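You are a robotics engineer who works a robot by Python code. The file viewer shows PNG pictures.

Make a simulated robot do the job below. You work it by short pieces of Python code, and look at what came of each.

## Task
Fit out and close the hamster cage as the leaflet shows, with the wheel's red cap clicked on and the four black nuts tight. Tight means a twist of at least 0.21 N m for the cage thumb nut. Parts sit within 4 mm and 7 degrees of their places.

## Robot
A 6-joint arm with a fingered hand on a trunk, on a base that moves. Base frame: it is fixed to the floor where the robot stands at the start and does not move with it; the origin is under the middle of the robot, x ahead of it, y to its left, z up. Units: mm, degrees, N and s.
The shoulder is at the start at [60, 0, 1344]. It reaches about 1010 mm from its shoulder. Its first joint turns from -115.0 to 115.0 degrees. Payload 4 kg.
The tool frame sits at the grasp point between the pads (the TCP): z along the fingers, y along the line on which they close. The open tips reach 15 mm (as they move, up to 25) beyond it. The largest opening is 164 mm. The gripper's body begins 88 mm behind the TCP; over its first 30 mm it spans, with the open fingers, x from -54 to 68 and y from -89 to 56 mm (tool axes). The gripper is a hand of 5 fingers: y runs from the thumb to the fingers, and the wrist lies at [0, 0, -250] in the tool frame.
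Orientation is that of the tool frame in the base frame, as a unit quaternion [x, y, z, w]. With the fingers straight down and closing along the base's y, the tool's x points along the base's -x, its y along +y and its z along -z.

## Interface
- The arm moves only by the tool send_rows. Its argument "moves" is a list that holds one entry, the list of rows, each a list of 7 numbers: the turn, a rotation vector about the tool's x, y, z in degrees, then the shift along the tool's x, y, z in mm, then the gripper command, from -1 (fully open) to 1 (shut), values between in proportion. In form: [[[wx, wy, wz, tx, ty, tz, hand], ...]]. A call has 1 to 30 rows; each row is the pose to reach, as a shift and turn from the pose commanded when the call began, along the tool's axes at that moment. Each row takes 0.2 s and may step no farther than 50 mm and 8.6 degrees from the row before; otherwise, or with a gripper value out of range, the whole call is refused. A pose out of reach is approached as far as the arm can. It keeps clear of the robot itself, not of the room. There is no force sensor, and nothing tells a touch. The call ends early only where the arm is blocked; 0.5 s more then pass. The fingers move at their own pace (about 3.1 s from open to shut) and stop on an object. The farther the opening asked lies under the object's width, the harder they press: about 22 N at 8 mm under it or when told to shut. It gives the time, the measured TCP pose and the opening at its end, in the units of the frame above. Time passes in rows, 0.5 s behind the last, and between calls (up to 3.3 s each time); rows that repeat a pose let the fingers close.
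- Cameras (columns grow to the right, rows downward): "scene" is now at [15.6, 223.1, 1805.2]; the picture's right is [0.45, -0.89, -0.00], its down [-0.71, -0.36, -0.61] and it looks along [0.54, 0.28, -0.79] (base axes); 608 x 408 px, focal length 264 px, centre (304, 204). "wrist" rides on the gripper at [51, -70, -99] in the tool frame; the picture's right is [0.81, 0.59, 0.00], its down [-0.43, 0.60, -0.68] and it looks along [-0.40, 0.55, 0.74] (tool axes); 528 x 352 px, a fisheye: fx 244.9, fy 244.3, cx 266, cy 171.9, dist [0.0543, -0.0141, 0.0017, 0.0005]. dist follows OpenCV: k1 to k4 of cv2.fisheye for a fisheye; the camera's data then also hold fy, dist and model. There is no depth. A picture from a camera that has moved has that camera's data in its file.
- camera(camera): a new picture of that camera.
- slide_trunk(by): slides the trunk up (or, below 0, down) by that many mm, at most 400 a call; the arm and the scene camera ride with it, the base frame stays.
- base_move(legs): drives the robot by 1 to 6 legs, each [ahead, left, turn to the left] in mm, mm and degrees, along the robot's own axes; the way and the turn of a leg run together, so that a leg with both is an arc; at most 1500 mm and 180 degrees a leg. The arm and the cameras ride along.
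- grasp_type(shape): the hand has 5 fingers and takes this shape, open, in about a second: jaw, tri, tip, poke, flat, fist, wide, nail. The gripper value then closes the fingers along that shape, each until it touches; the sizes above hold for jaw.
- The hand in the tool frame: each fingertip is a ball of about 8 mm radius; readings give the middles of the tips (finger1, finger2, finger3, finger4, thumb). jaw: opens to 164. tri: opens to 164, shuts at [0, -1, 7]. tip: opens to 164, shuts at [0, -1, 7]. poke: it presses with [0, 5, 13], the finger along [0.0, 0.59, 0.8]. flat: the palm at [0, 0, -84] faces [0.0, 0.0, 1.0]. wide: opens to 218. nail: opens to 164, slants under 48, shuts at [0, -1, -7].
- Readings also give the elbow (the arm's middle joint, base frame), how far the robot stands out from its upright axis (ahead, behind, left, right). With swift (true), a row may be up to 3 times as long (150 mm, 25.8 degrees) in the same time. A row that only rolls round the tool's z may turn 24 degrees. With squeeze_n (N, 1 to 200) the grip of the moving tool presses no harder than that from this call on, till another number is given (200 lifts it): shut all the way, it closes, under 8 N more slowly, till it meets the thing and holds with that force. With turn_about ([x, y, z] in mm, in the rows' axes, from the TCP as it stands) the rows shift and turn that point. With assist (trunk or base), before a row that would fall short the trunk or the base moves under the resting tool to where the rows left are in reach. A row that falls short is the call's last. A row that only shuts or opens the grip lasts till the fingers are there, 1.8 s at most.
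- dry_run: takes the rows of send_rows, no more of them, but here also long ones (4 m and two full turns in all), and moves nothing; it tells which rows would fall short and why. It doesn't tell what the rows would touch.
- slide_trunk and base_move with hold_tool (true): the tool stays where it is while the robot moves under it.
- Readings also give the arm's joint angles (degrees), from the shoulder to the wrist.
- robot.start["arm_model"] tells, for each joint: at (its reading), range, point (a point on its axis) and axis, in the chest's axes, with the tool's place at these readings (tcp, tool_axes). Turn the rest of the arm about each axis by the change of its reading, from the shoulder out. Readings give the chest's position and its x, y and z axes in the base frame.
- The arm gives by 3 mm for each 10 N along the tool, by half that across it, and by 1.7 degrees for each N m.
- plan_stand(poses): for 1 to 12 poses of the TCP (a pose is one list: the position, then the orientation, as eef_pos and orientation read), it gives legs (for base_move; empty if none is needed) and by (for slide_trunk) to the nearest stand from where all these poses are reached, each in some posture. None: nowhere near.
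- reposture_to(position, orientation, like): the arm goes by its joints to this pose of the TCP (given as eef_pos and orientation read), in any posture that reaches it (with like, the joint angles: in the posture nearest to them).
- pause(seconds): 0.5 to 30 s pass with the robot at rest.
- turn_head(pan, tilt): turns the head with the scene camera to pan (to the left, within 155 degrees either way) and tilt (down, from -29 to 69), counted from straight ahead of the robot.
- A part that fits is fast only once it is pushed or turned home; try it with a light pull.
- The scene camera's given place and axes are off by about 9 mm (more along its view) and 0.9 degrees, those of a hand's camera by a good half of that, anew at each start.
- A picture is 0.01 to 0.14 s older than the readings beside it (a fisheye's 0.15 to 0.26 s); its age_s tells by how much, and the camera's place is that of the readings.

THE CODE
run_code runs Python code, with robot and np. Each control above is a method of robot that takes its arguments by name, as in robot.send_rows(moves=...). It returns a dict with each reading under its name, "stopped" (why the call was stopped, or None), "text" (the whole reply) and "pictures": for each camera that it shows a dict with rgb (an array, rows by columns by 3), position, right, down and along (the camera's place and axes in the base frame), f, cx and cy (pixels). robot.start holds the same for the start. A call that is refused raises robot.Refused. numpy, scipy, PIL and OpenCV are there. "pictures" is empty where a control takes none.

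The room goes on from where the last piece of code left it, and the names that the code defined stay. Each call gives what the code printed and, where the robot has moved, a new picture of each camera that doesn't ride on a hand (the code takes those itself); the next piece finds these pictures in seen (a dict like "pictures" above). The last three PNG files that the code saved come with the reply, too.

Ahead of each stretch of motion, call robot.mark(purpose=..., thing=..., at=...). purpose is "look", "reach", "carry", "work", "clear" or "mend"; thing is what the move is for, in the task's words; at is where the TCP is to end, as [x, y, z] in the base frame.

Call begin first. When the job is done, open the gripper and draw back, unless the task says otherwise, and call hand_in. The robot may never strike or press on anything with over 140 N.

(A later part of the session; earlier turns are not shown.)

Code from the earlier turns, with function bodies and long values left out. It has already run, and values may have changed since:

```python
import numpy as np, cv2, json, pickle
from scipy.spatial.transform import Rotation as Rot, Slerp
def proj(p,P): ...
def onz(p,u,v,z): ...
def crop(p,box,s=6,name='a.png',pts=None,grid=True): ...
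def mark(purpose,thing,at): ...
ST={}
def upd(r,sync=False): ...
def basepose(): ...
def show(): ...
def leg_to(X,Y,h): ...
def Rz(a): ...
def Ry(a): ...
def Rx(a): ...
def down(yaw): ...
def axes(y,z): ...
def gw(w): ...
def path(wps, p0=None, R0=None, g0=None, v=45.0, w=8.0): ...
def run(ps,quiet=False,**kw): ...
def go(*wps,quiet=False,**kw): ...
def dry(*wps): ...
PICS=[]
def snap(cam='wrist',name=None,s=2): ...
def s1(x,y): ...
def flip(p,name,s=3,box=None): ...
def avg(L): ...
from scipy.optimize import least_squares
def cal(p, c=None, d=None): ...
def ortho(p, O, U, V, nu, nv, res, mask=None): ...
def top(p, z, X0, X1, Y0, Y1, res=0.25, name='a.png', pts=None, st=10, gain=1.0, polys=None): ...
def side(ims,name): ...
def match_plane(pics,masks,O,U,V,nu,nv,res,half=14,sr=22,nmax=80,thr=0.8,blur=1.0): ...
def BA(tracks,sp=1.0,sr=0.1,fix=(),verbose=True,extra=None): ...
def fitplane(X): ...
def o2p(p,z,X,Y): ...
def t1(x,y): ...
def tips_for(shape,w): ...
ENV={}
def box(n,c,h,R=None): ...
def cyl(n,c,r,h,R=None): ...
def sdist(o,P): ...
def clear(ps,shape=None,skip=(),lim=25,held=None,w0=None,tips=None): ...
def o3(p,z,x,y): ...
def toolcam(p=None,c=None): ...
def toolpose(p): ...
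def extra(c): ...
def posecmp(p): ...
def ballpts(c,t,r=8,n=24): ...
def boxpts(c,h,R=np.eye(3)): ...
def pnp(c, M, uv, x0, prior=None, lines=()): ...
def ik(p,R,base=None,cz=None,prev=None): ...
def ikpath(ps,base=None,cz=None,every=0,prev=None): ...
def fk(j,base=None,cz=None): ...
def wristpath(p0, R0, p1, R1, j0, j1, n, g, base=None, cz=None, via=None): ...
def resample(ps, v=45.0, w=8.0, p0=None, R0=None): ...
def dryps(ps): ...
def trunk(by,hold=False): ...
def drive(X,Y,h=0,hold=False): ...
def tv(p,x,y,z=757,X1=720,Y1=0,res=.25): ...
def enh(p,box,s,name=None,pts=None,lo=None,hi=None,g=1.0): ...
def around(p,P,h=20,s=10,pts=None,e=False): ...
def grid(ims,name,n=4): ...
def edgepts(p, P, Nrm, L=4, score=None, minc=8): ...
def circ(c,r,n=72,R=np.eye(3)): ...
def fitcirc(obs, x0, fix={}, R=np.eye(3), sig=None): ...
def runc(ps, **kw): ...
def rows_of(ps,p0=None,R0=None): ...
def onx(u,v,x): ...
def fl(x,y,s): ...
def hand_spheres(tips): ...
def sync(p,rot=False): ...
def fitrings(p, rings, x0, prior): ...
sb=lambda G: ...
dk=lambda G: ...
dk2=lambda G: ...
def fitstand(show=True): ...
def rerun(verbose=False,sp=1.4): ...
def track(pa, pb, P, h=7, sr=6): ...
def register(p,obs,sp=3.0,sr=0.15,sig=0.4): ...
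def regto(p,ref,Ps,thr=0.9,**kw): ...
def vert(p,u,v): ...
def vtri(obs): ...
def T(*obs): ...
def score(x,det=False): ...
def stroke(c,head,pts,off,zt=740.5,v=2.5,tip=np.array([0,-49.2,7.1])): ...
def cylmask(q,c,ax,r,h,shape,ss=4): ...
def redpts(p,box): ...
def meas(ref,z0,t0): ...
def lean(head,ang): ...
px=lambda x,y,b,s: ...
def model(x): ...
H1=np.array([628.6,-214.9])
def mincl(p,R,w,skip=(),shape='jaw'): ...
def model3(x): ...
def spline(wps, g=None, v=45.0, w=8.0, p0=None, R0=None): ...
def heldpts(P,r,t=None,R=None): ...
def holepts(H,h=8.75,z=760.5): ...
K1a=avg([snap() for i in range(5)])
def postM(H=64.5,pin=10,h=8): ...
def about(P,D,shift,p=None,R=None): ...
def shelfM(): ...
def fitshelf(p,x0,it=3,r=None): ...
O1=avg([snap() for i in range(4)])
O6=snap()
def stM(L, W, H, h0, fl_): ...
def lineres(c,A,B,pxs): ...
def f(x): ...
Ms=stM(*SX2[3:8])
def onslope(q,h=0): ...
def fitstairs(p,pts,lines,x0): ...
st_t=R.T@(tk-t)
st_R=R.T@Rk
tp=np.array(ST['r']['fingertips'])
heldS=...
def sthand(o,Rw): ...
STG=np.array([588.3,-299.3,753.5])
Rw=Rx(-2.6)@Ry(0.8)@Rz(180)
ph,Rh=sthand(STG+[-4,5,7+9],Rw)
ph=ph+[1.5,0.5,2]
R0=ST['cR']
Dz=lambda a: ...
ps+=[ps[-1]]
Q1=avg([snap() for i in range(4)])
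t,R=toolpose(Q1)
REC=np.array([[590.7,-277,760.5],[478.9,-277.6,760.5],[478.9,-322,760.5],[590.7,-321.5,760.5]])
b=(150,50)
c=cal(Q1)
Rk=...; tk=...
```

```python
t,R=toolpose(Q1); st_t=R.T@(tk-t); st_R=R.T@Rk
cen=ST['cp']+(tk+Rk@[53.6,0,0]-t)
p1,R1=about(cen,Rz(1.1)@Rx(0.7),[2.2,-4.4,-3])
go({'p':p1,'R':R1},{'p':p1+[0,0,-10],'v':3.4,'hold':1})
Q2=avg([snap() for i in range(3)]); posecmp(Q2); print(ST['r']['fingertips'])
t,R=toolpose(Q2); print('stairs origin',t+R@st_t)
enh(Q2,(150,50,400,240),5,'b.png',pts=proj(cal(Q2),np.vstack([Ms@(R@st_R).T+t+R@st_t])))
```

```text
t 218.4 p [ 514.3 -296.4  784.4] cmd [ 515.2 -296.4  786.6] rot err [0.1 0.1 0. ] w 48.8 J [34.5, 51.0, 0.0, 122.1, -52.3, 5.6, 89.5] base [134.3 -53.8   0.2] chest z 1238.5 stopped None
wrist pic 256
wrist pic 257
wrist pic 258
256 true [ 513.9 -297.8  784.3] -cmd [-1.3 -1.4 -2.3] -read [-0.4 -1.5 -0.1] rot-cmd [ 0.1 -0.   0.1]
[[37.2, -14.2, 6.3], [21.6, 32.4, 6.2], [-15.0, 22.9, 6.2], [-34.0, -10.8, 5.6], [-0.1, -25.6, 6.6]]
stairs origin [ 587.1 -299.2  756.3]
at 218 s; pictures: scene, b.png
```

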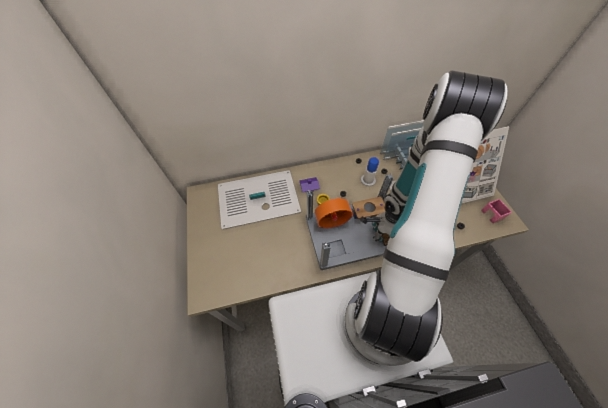

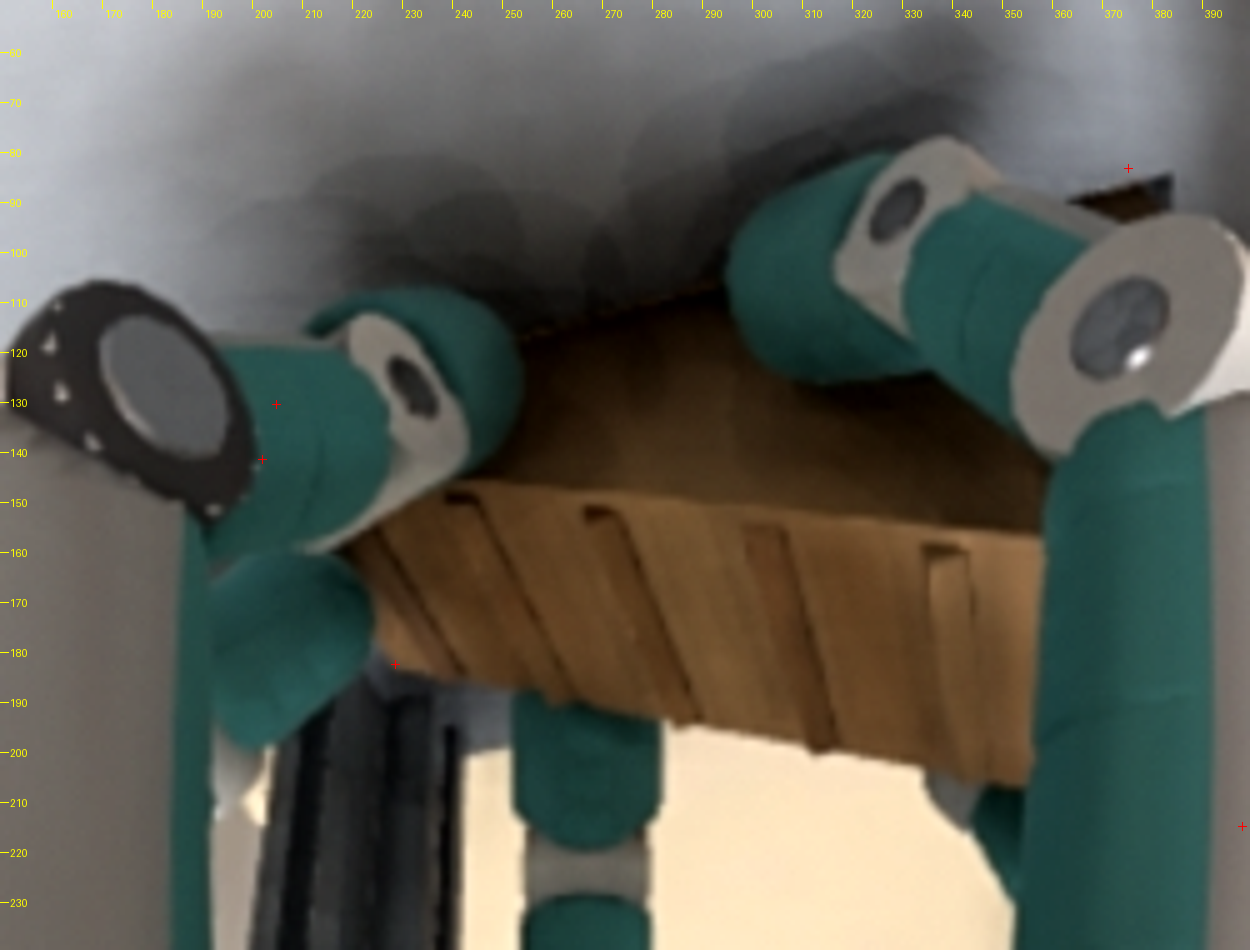

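```python
p0=ST['cp'].copy()
go({'p':p0+[0.2,0,-2.5]},quiet=True)
mark('clear','stairs',[560,-255,945])
go({'g':gw(90)},{'hold':1}); print(ST['r']['fingertips'])
Q3=avg([snap() for i in range(3)]); posecmp(Q3)
t,R=toolpose(Q3)
enh(Q3,(150,50,400,240),5,'b.png',pts=proj(cal(Q3),np.vstack([Ms@(R@st_R).T+t+R@st_t])))
side([top(O6,760,715,785,-143,-73,0.15,None),top(O1,760,715,785,-143,-73,0.15,None),top(K1a,760,715,785,-143,-73,0.15,None)],'a.png')
```

```text
t 222.2 p [ 513.9 -296.2  781. ] cmd [ 515.4 -296.4  784.1] rot err [0.1 0.1 0. ] w 86.7 J [34.5, 51.5, 0.0, 121.9, -54.8, 5.4, 92.1] base [134.3 -53.8   0.2] chest z 1238.6 stopped None
[[50.7, -16.7, 6.8], [31.3, 43.4, 6.3], [-28.8, 40.1, 5.9], [-47.3, -15.6, 7.1], [-0.1, -50.4, 6.0]]
wrist pic 259
wrist pic 260
wrist pic 261
259 true [ 512.9 -296.7  780.3] -cmd [-2.4 -0.3 -3.8] -read [-1.  -0.5 -0.7] rot-cmd [ 0.1 -0.1  0. ]
at 222 s; pictures: scene, b.png, a.png
```

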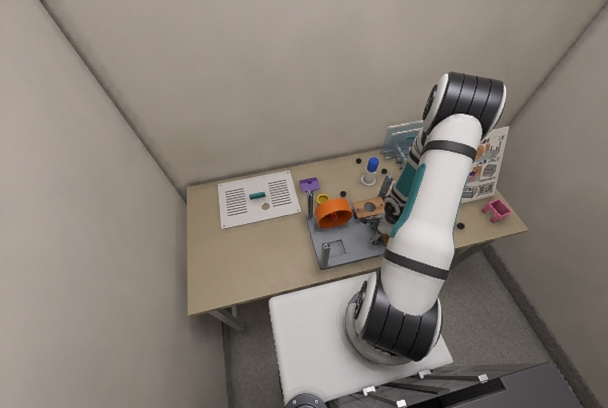

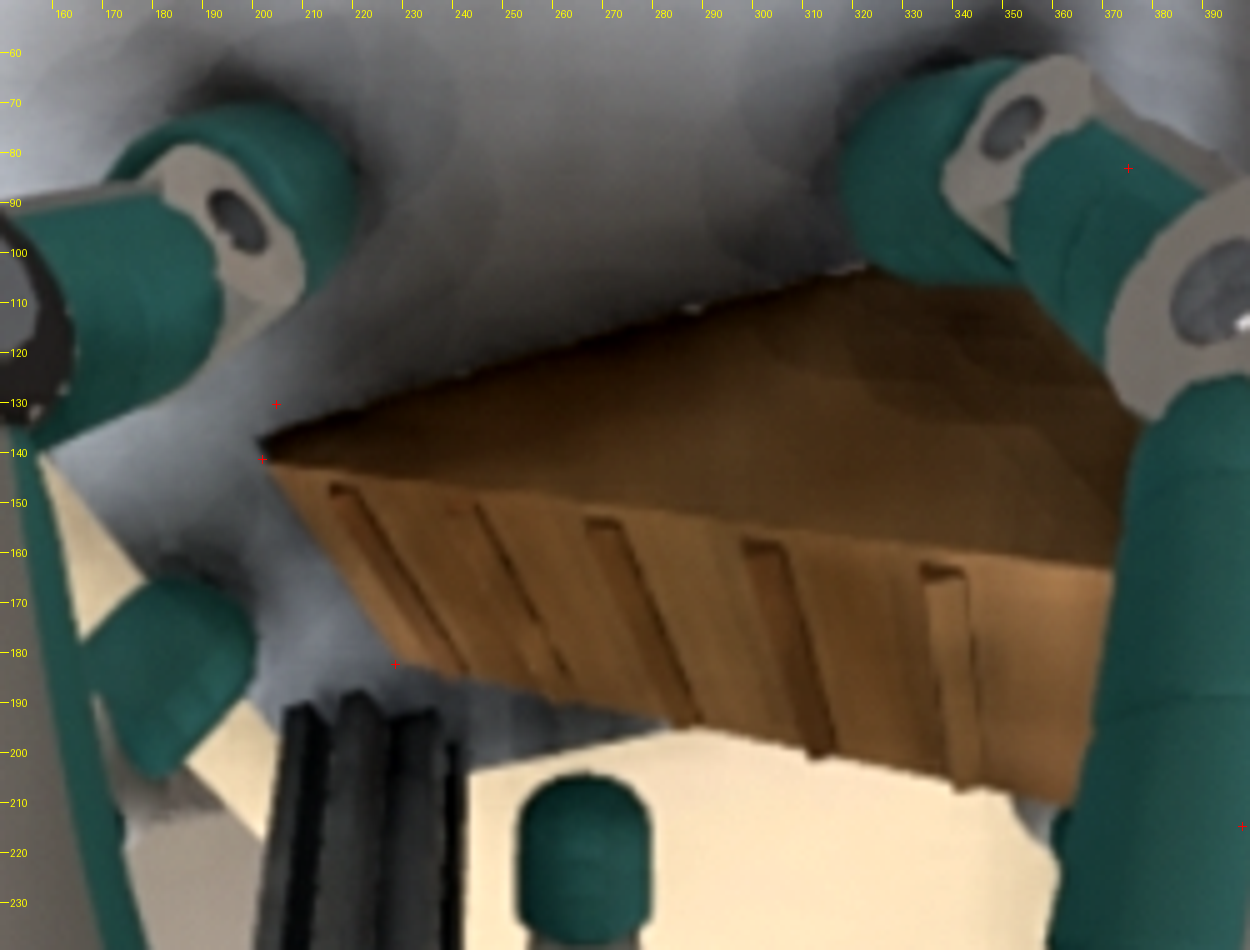

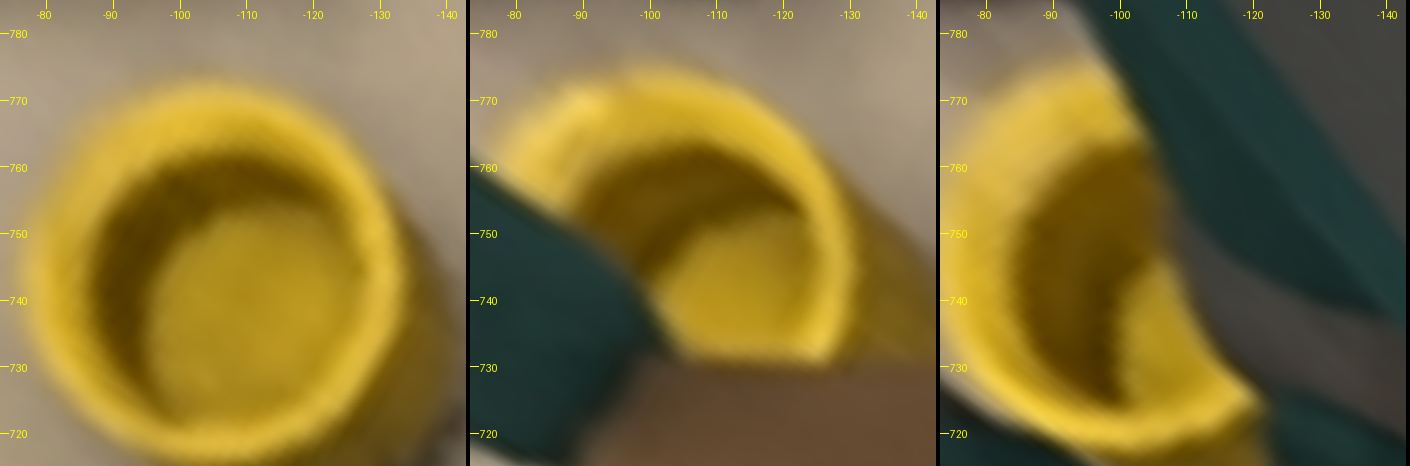

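```python
box('stairsH',[578,-299,785],[10,20,32]); box('stairsM',[550,-299,778],[20,20,25]); cyl('bowl',[742,-107,752],28,12)
p0=ST['cp'].copy()
ps=spline([(p0+[0,1,42],None),(p0+[10,14,110],None),([575,-262,945],lean(110,3)@down(-70)),([680,-190,950],down(-66)),([738,-115,915],down(-62),gw(84)),([742,-107,838],down(-62))]); ps+=[ps[-1]]
clear(ps,lim=25); ikpath(ps)
runc(ps[:5]); Q4=snap(); mark('reach','yellow bowl',[742,-107,766]); run(ps[5:])
R1p=avg([snap() for i in range(4)]); posecmp(R1p); flip(R1p,'a.png',2.5); flip(Q4,'b.png',2)
```

```text
rows 13 clear: [('stairsH', (4.8, 'f2t', 0)), ('pFR2', (5.8, 'palm', 0)), ('pFR', (6.1, 'palm', 0)), ('stairsM', (10.2, 'f1t', 0)), ('stand', (11.0, 'f4m', 12)), ('pBL', (11.4, 'f5p', 10)), ('wheel', (18.2, 'f4p', 11)), ('shelf', (22.1, 'f1t', 0))]
margin [ 77.8  46.1  18.4 131.4  43.6 102.1] max step [ 4.   6.9  5.  10.5  5.9  9.7] last [ 5.8 54.2 94.7  0.  31.1 56.4]
t 223.9 p [ 592.7 -250.5  943.3] cmd [ 591.6 -253.2  946.6] rot err [-0.3  0.1 -0.1] w 90.6 J [25.4, 29.0, 0.0, 121.8, -4.1, 27.4, 47.9] base [134.3 -53.8   0.2] chest z 1238.6 stopped None
wrist pic 262
t 226.5 p [ 741.2 -107.   834.5] cmd [ 742. -107.  838.] rot err [-0.1  0.  -0.2] w 83.1 J [5.8, 54.2, 0.0, 95.0, 0.0, 30.6, 56.6] base [134.3 -53.8   0.2] chest z 1239.3 stopped None
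wrist pic 263
wrist pic 264
wrist pic 265
wrist pic 266
263 true [ 740.5 -107.6  835. ] -cmd [-1.5 -0.6 -3. ] -read [-0.7 -0.6  0.5] rot-cmd [-0.  -0.1 -0.1]
at 227 s; pictures: scene, a.png, b.png
```

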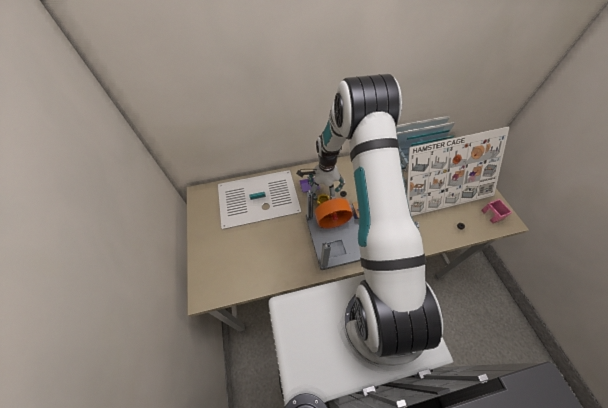

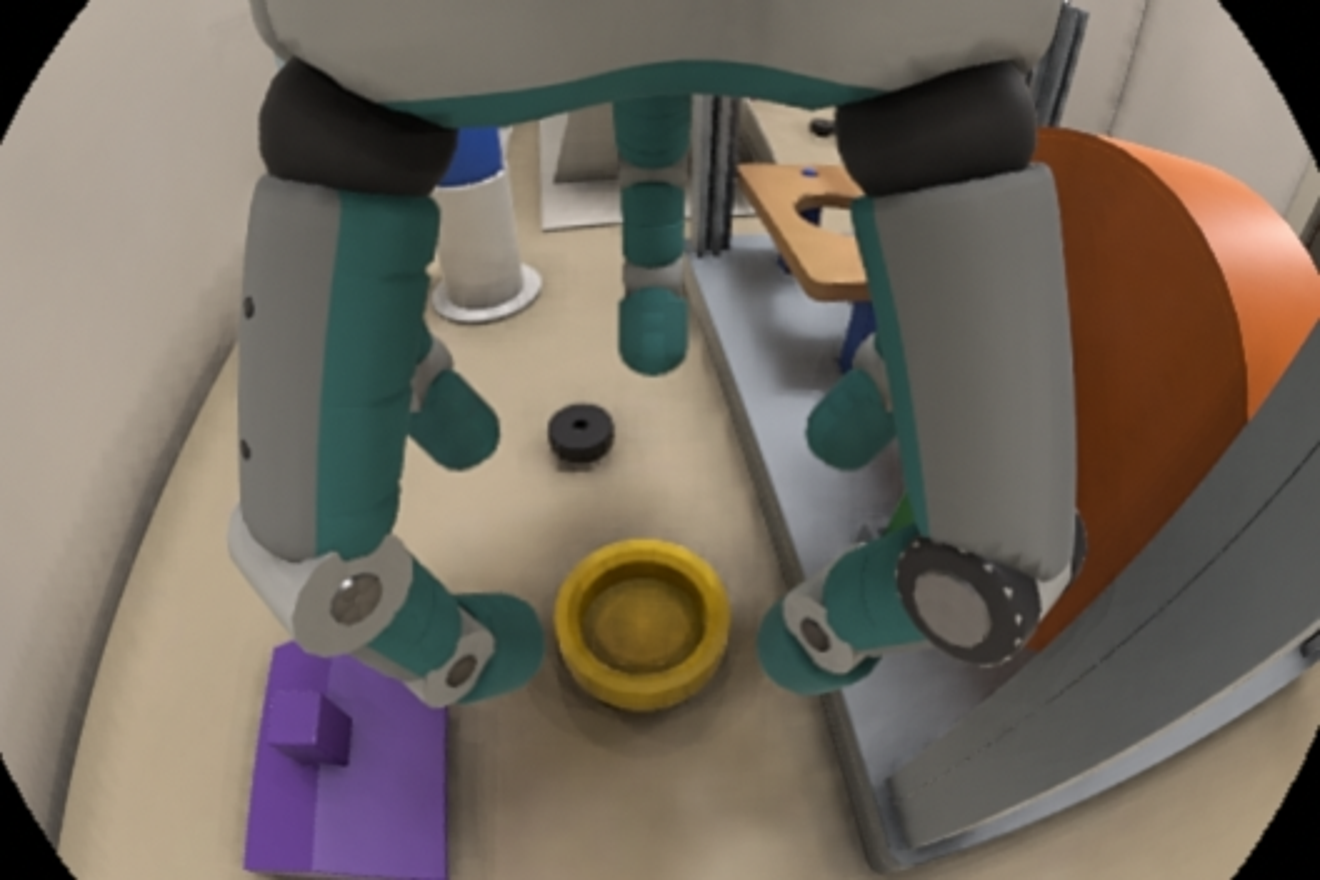

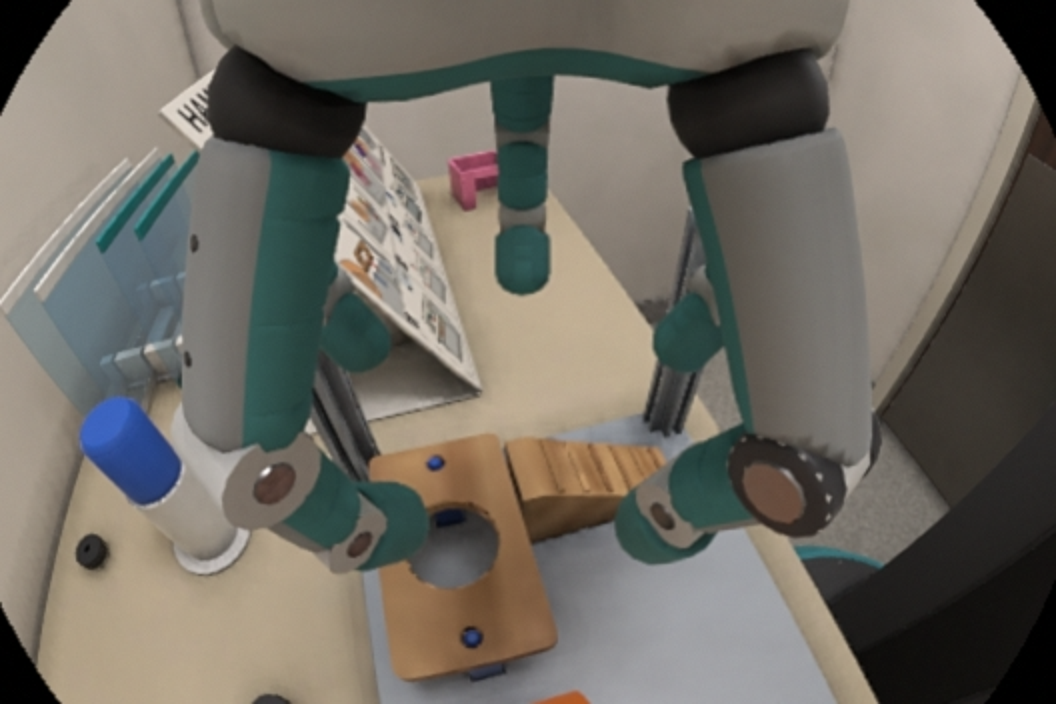

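```python
side([enh(R1p,(228,60,312,144),8),around(O6,[742,-107,755],24,14,e=True)],'a.png')
B=np.array([742,-107,750]); cand=[]
for p in PICS:
    if p['cam']!='wrist': continue
    u,v=proj(cal(p),B); d=p['position']-B
    if 20<u<508 and 10<v<340 and np.linalg.norm(d)<520: cand.append((round(np.degrees(np.arcsin(d[2]/np.linalg.norm(d)))),round(np.linalg.norm(d)),p['id']))
print(sorted(cand)[:50])
```

```text
[(16, 381, 220), (16, 381, 221), (16, 382, 222), (20, 391, 223), (28, 418, 216), (28, 418, 217), (28, 418, 218), (28, 418, 219), (29, 292, 187), (29, 292, 188), (29, 292, 189), (29, 292, 190), (29, 331, 133), (29, 331, 134), (29, 331, 135), (30, 295, 184), (30, 295, 185), (30, 295, 186), (30, 319, 85), (30, 319, 86), (30, 319, 87), (31, 307, 136), (31, 307, 137), (31, 307, 138), (31, 316, 97), (31, 316, 98), (31, 316, 99), (31, 330, 237), (32, 301, 180), (32, 301, 181), (32, 301, 182), (32, 301, 183), (32, 304, 92), (32, 304, 93), (32, 306, 139), (32, 306, 140), (32, 306, 141), (32, 309, 150), (32, 309, 151), (32, 311, 88), (32, 311, 89), (32, 311, 90), (32, 311, 91), (32, 330, 231), (32, 330, 232), (32, 330, 233), (32, 330, 234), (32, 330, 235), (32, 330, 236), (33, 297, 156)]
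at 227 s; pictures: a.png
```

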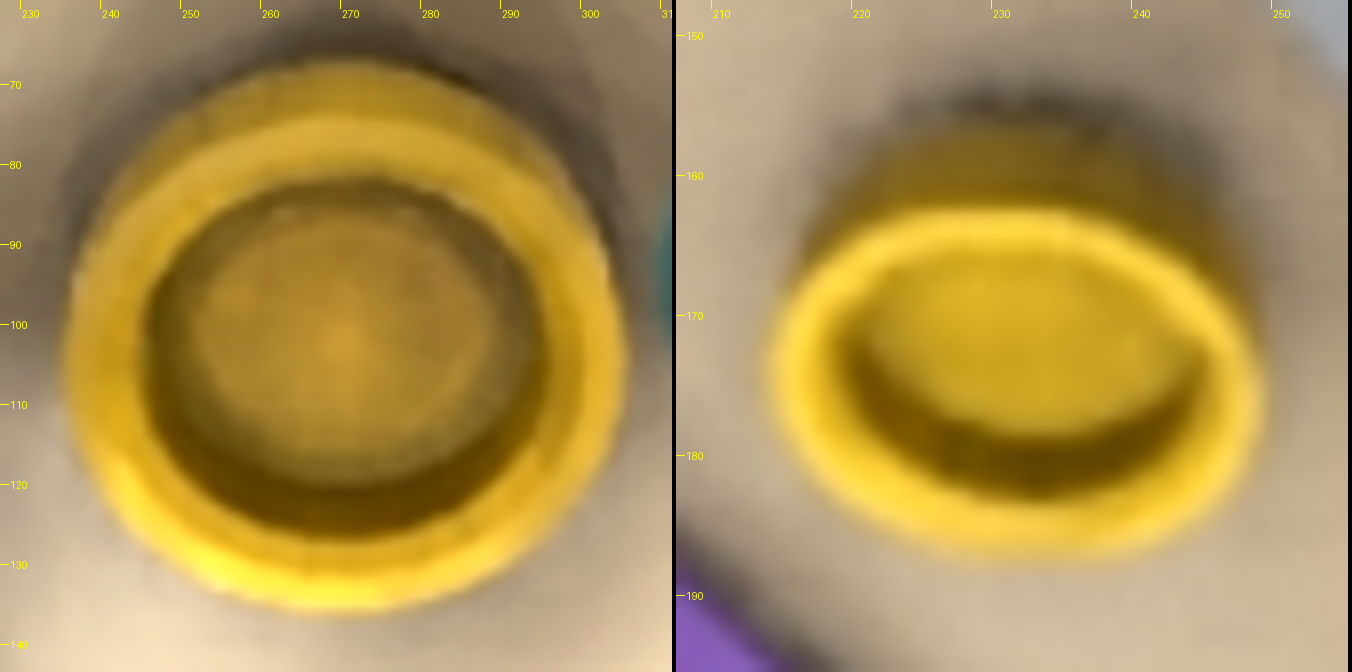

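```python
print(proj(cal(O6),[742,-107,755]))
o6b=(208-.0,148)
u,v=proj(cal(O6),[742,-107,755]); o6b=(int(round(u))-24,int(round(v))-24)
E1=[px(*q,(228,60),8) for q in[(345,114),(62,365),(630,360),(345,616),(140,200),(550,195),(135,530),(560,530)]]
E2=[px(q[0]-676,q[1],o6b,14) for q in[(1010,205),(770,370),(1265,400),(1040,562),(840,243),(1195,275)]]
def f(x):
    o=[]
    for p,E in((R1p,E1),(O6,E2)):
        q=np.array([onz(cal(p),*e,x[2]) for e in E]); o+=list(np.hypot(q[:,0]-x[0],q[:,1]-x[1])-x[3])
    return o
s=least_squares(f,[742,-107,763,28]); print(s.x,np.round(s.fun,1)); BW=s.x.copy()
for z in np.arange(744,760,3): q=onz(cal(R1p),*px(345,60,(228,60),8),z); print(z,np.hypot(*(q[:2]-BW[:2])))
grid([around(PICS[i],[742,-107,752],26,8,e=True) for i in(188,184,180,175,85,136)],'a.png',3)
```

```text
[232.2 172.2]
[ 743.2 -108.   763.1   28.2] [-0.3 -1.   0.9  0.5 -1.3  0.  -0.9  1.1  0.2 -1.7  1.8  0.  -0.6  1.1]
744 26.821210485935666
747 27.831091670331404
750 28.841273868793717
753 29.851726522397115
756 30.86242306660418
759 31.873340300272638
at 227 s; pictures: a.png
```

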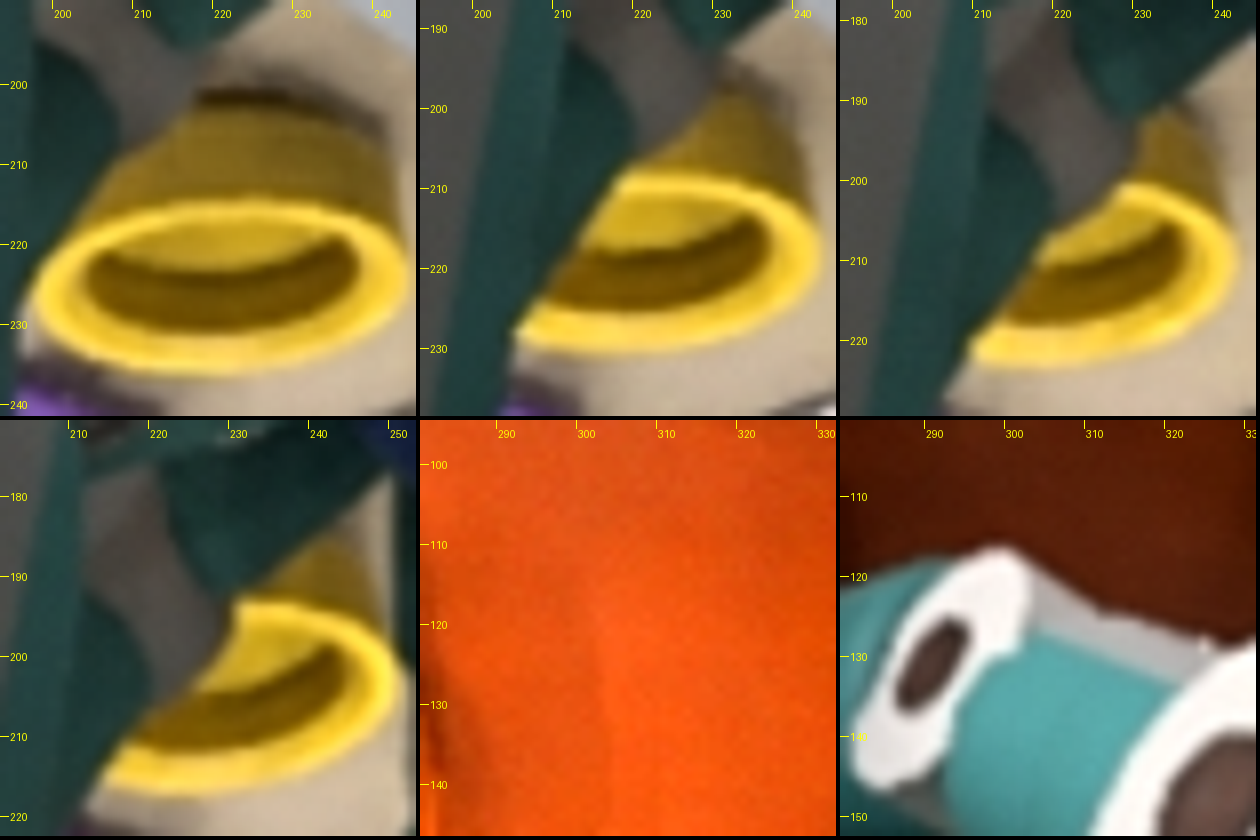

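```python
q=np.array([onz(cal(R1p),*e,763.1) for e in E1]); s=least_squares(lambda x:np.hypot(q[:,0]-x[0],q[:,1]-x[1])-x[2],[743,-108,28]); print(s.x)
pg=np.array([s.x[0],s.x[1],765])+[1.3,0.5,2.5]; Rg=down(-50)
ps=path([{'p':pg+[0,0,28],'R':Rg,'g':gw(68),'v':25},{'p':pg,'v':14,'hold':1}]); clear(ps,skip=('bowl',))
runc(ps); R2p=avg([snap() for i in range(2)]); posecmp(R2p)
t,R=toolpose(R2p); crop(R2p,(190,90,340,220),6,'a.png',pts=proj(cal(R2p),circ([s.x[0],s.x[1],763.1],s.x[2],24)[0]))
```

```text
[ 744.2 -108.6   28.1]
rows 5 clear: [('floor', (6.5, 'f4t', 3)), ('stand', (8.9, 'f4p', 0)), ('pBL', (10.9, 'f5p', 0)), ('table', (11.8, 'f1t', 3)), ('roof', (18.2, 'f2t', 3)), ('wheel', (23.6, 'f4p', 0))]
t 228.0 p [ 743.7 -108.7  765.9] cmd [ 745.5 -108.1  767.5] rot err [ 0.   0.3 -0.3] w 67.4 J [5.9, 63.9, 0.0, 88.9, -0.2, 27.3, 44.8] base [134.3 -53.8   0.2] chest z 1239.3 stopped None
wrist pic 267
wrist pic 268
267 true [ 742.9 -110.1  765.7] -cmd [-2.5 -2.  -1.8] -read [-0.8 -1.4 -0.2] rot-cmd [-0.2  0.2 -0.3]
at 228 s; pictures: scene, a.png
```

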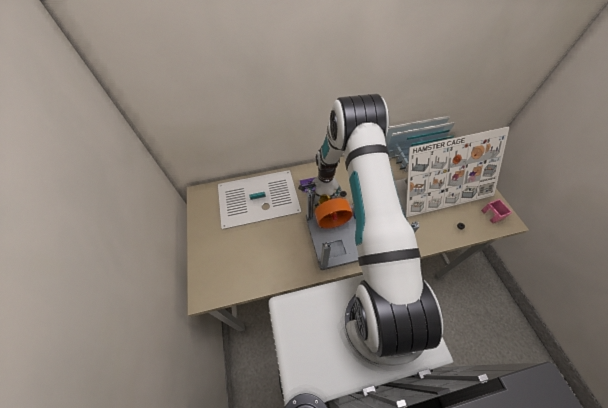

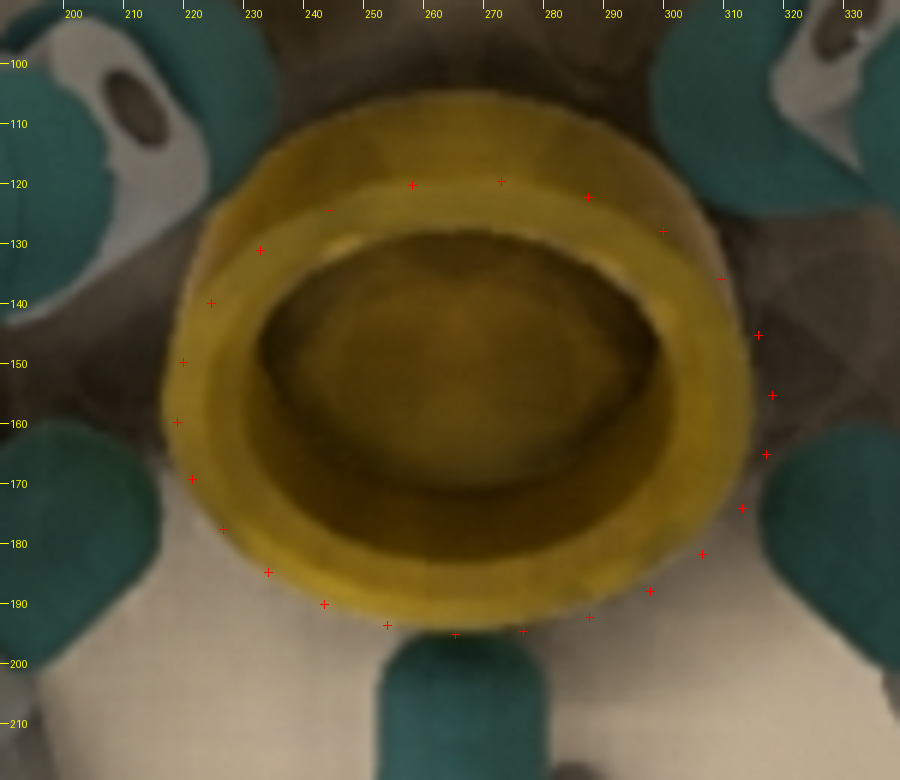

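```python
go({'g':1.0},{'hold':1},squeeze_n=8); print(ST['r']['fingertips'])
del ENV['bowl']; tp=np.array(ST['r']['fingertips'])
held=np.array([[22*np.cos(a),22*np.sin(a),z,6] for a in np.linspace(0,2*np.pi,12,endpoint=False) for z in(8,19)])
p0=ST['cp'].copy(); pa=np.array([628.3,-263.5,850])+[1.5,0.7,2.3]
ps=spline([(p0+[2,-1,45],None),([748,-150,865],None),([722,-228,888],down(-55)),([668,-256,886],down(-60)),([634,-262,872],down(-62)),(pa,down(-62))],v=40); ps+=[ps[-1]]
clear(ps,held=held,tips=tp); ikpath(ps)
```

```text
t 229.3 p [ 743.7 -109.   765.8] cmd [ 745.5 -108.1  767.5] rot err [ 0.   0.3 -0.3] w 53.3 J [5.9, 63.9, 0.0, 88.9, -0.2, 27.3, 44.8] base [134.3 -53.8   0.2] chest z 1239.2 stopped None
[[32.3, -9.6, 6.4], [20.1, 27.4, 5.9], [-19.7, 26.6, 5.9], [-31.9, -9.6, 5.8], [-0.3, -32.1, 6.4]]
rows 10 clear: [('pBR', (-1.2, 'f3p', 6)), ('pBR2', (4.3, 'f3p', 7)), ('shelf', (10.8, 'held', 8)), ('pBL', (17.3, 'f5p', 0)), ('stand', (19.7, 'f4p', 0)), ('pinA', (19.7, 'held', 9)), ('pinB', (20.1, 'f3t', 9)), ('postA', (22.2, 'held', 8)), ('stairsH', (22.3, 'held', 9)), ('postB', (23.5, 'held', 8))]
margin [ 86.2  61.7  37.7 164.   45.1 127.7] max step [3.5 4.2 5.5 0.  4.  2.6] last [ 25.8  46.4 109.3   0.   24.2  36.4]
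at 229 s; pictures: scene
```

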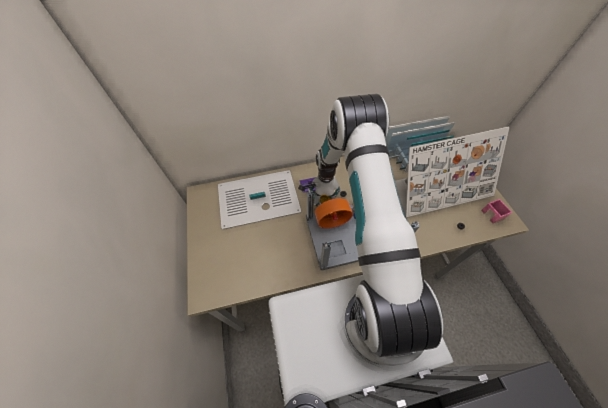

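```python
ps=spline([(p0+[2,-1,45],None),([745,-140,865],None),([712,-200,905],down(-52)),([662,-236,905],down(-56)),([632,-256,878],down(-56)),(pa,down(-56))],v=40); ps+=[ps[-1]]
best=clear(ps,held=held,tips=tp)
if min(v[0] for v in best.values())>7:
    mark('carry','yellow bowl',[628.3,-263.5,834]); runc(ps); print(ST['r']['fingertips'])
    R3p=avg([snap() for i in range(3)]); posecmp(R3p); flip(R3p,'a.png',2.5)
```

```text
rows 10 clear: [('shelf', (10.8, 'held', 9)), ('pBL', (17.4, 'f5p', 0)), ('pBR', (17.4, 'f3p', 7)), ('pBR2', (19.4, 'f3p', 7)), ('pinA', (19.6, 'held', 8)), ('pinB', (19.7, 'f3t', 9)), ('stand', (19.8, 'f4p', 0)), ('postA', (22.2, 'held', 8)), ('stairsH', (22.9, 'held', 8)), ('postB', (23.6, 'held', 9))]
t 231.9 p [ 628.2 -263.9  849.7] cmd [ 629.8 -262.8  852.3] rot err [-0.1  0.1 -0.1] w 53.2 J [26.0, 46.5, 0.0, 109.5, -0.1, 24.0, 30.4] base [134.3 -53.8   0.2] chest z 1239.1 stopped None
[[32.3, -9.6, 6.4], [20.1, 27.4, 5.9], [-19.7, 26.6, 5.9], [-31.9, -9.6, 5.8], [-0.3, -32.1, 6.4]]
wrist pic 269
wrist pic 270
wrist pic 271
269 true [ 627.8 -266.7  848.6] -cmd [-2.  -3.9 -3.7] -read [-0.4 -2.8 -1.1] rot-cmd [ 0.1  0.  -0. ]
at 232 s; pictures: scene, a.png
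```

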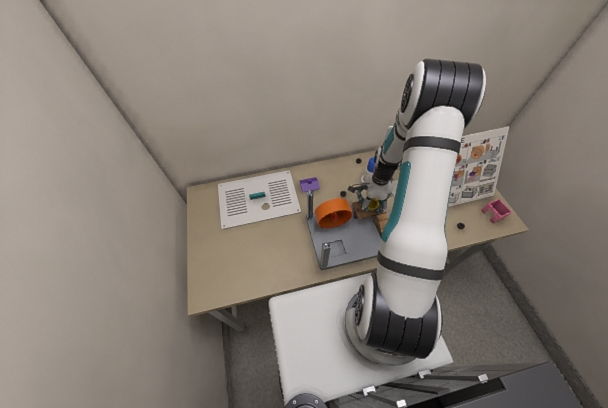

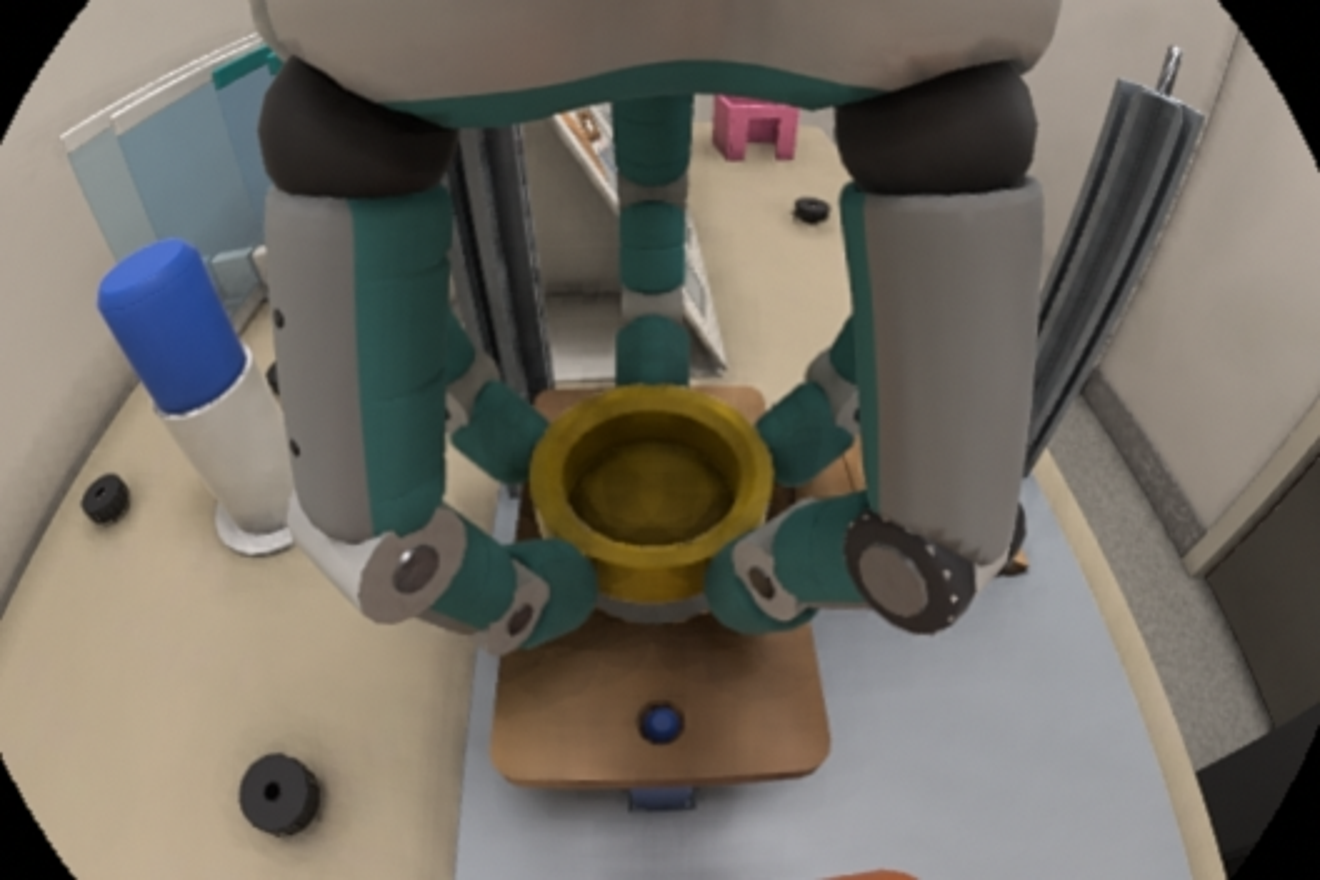

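```python
t,R=toolpose(R3p)
side([top(R3p,816.5,580,680,-335,-190,0.2,None,pts=list(circ([628.3,-263.8,0],23.6,16)[0])+[H1]),top(R3p,t[2]-2.6,590,670,-310,-225,0.15,None,pts=list(circ(t,28.1,16)[0]))],'a.png')
```

```text
at 232 s; pictures: a.png
```

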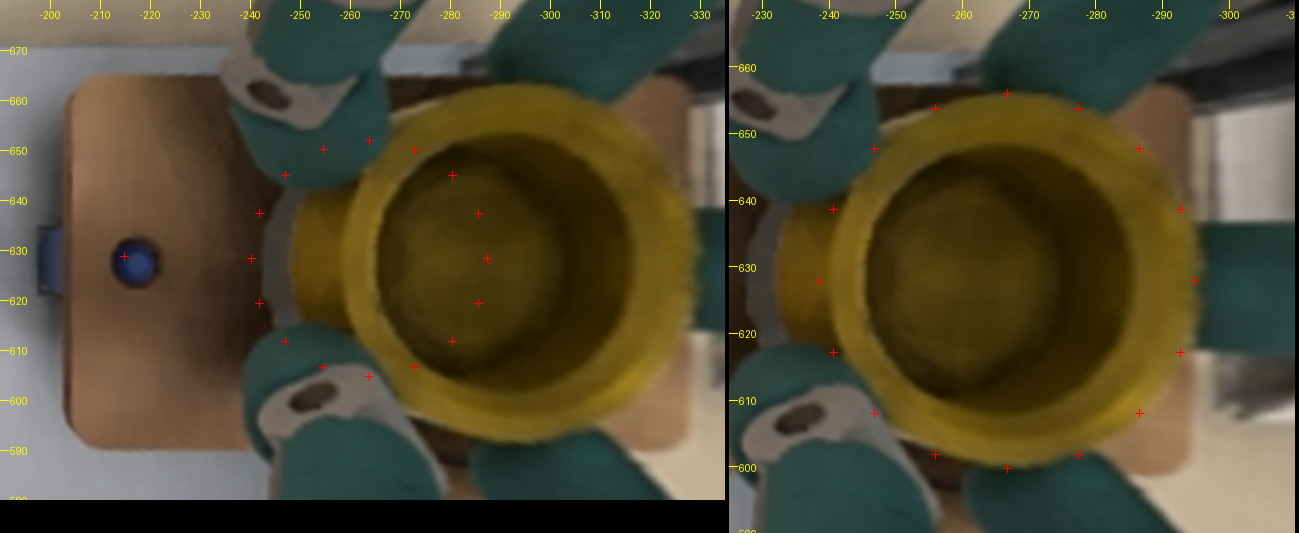

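```python
p0=ST['cp'].copy()
go({'p':p0+[-0.4,1.2,-4]},{'p':p0+[-0.4,1.2,-15],'v':4,'hold':1})
R4p=avg([snap() for i in range(2)]); posecmp(R4p); print(ST['r']['fingertips'])
side([crop(R3p,(200,60,330,210),4.5,None),crop(R4p,(200,60,330,210),4.5,None)],'a.png')
```

```text
t 233.1 p [ 627.1 -263.4  834.6] cmd [ 629.4 -261.6  837.3] rot err [-0.1  0.1 -0.1] w 53.2 J [25.9, 48.4, 0.0, 109.0, -0.1, 22.6, 30.5] base [134.3 -53.8   0.2] chest z 1239.2 stopped None
wrist pic 272
wrist pic 273
272 true [ 628.3 -264.7  835.5] -cmd [-1.1 -3.1 -1.8] -read [ 1.2 -1.3  0.9] rot-cmd [-0.2  0.  -0. ]
[[32.3, -9.6, 6.4], [20.1, 27.4, 5.9], [-19.7, 26.6, 5.9], [-31.9, -9.6, 5.8], [-0.3, -32.1, 6.4]]
at 233 s; pictures: scene, a.png
```

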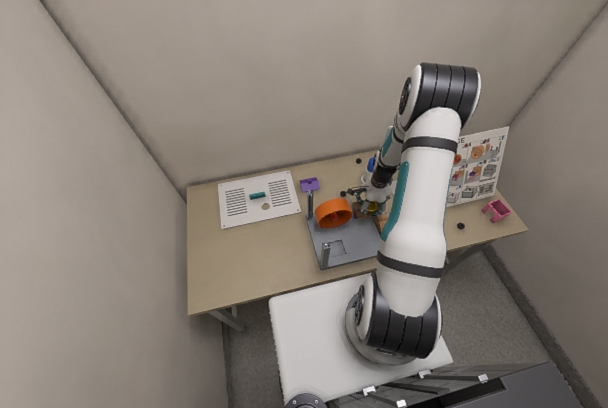

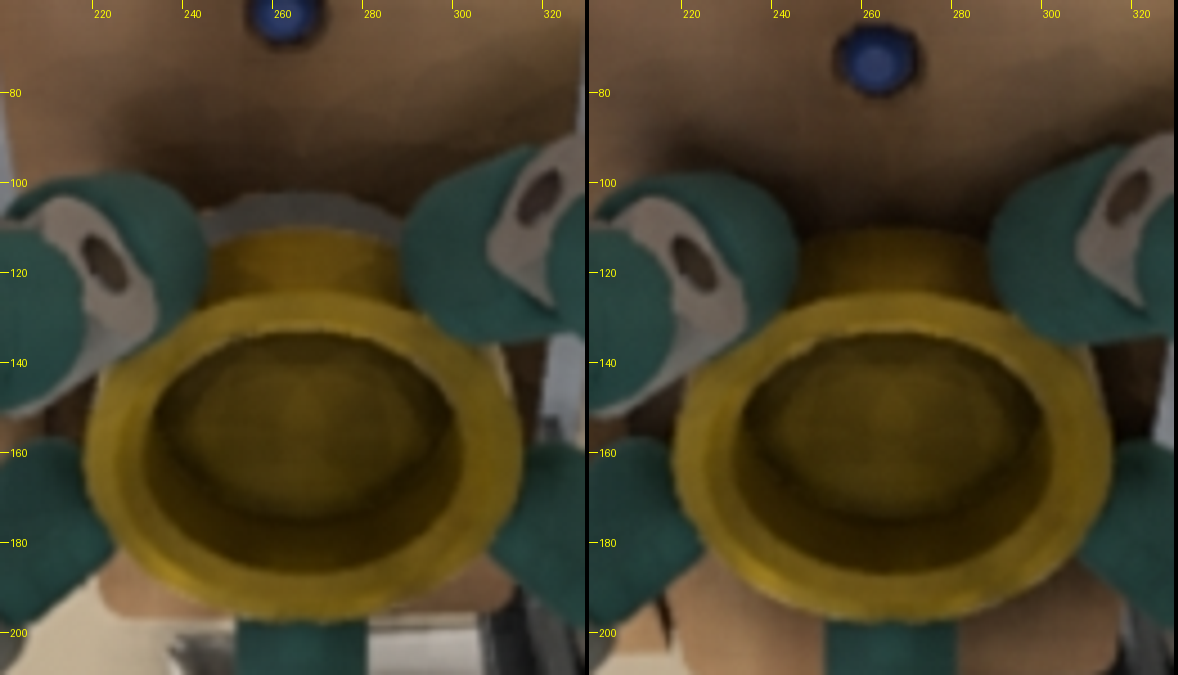

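```python
p0=ST['cp'].copy()
go({'p':p0+[0,0,-1.2]},quiet=True)
mark('clear','yellow bowl',[600,-280,965])
go({'g':gw(72)},quiet=True)
R5p=snap(); cyl('bowl',[628.3,-263.8,824],28,8)
crop(R5p,(200,60,330,210),4.5,'b.png')
ps=spline([(p0+[0,0,35],None),([606,-262,925],None,gw(104)),([560,-330,978],down(-46)),([505,-450,965],down(-32)),([484,-510,915],down(-26))])
clear(ps,lim=25); ikpath(ps)
```

```text
wrist pic 274
rows 10 clear: [('pFR2', (20.3, 'f5t', 6)), ('pFR', (22.3, 'f5t', 6)), ('pBR2', (24.0, 'f3p', 0))]
margin [ 54.3  45.2  28.4 164.   43.6 140.5] max step [5.  6.5 4.4 0.  2.7 9.2] last [ 57.7  43.6 100.3   0.   36.1 -31.5]
at 236 s; pictures: scene, b.png
```

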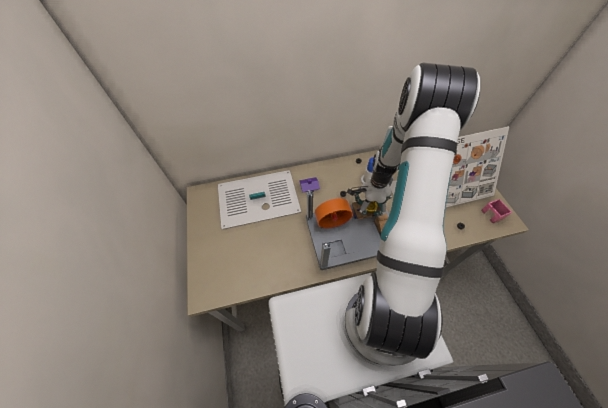

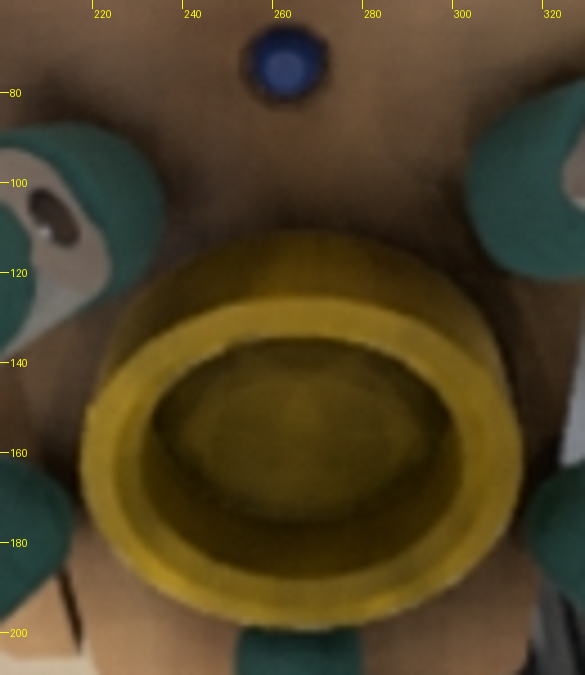

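```python
runc(ps[:3]); R6p=snap(); mark('reach','pink house',[505,-795,795]); run(ps[3:])
drive(160,-330,0)
S1p=avg([snap() for i in range(4)]); posecmp(S1p); flip(S1p,'a.png',2.5); flip(R6p,'b.png',2)
print({k:v for k,v in ST['r'].items() if 'stands' in k or 'out' in k or 'elbow' in k})
```

```text
t 237.6 p [ 587.5 -270.7  945.5] cmd [ 591.9 -272.9  947.5] rot err [-0.1  0.1  0.1] w 103.5 J [28.9, 30.2, 0.0, 119.1, -0.3, 30.7, 24.5] base [134.3 -53.8   0.2] chest z 1239.2 stopped None
wrist pic 275
t 239.9 p [ 482.1 -508.1  910.4] cmd [ 484. -510.  915.] rot err [ 0.2  0.  -0.4] w 103.5 J [57.7, 43.4, 0.0, 101.1, 0.0, 35.6, -31.0] base [134.3 -53.8   0.2] chest z 1238.2 stopped None
t 242.3 p [ 508.8 -787.3  910.1] cmd [ 508.8 -787.3  910.1] rot err [0. 0. 0.] w 103.5 J [57.7, 43.4, 0.0, 101.0, 0.0, 35.6, -31.0] base [ 163.8 -337.7    0.3] chest z 1239.5 stopped None
wrist pic 276
wrist pic 277
wrist pic 278
wrist pic 279
276 true [ 509.7 -788.9  910.8] -cmd [ 0.8 -1.6  0.7] -read [ 0.8 -1.6  0.7] rot-cmd [-0.  -0.  -0.1]
{'elbow': [656.9, -133.6, 1467.2], 'stands out': [436.0, 353.0, 309.0, 537.0]}
at 242 s; pictures: scene, a.png, b.png
```

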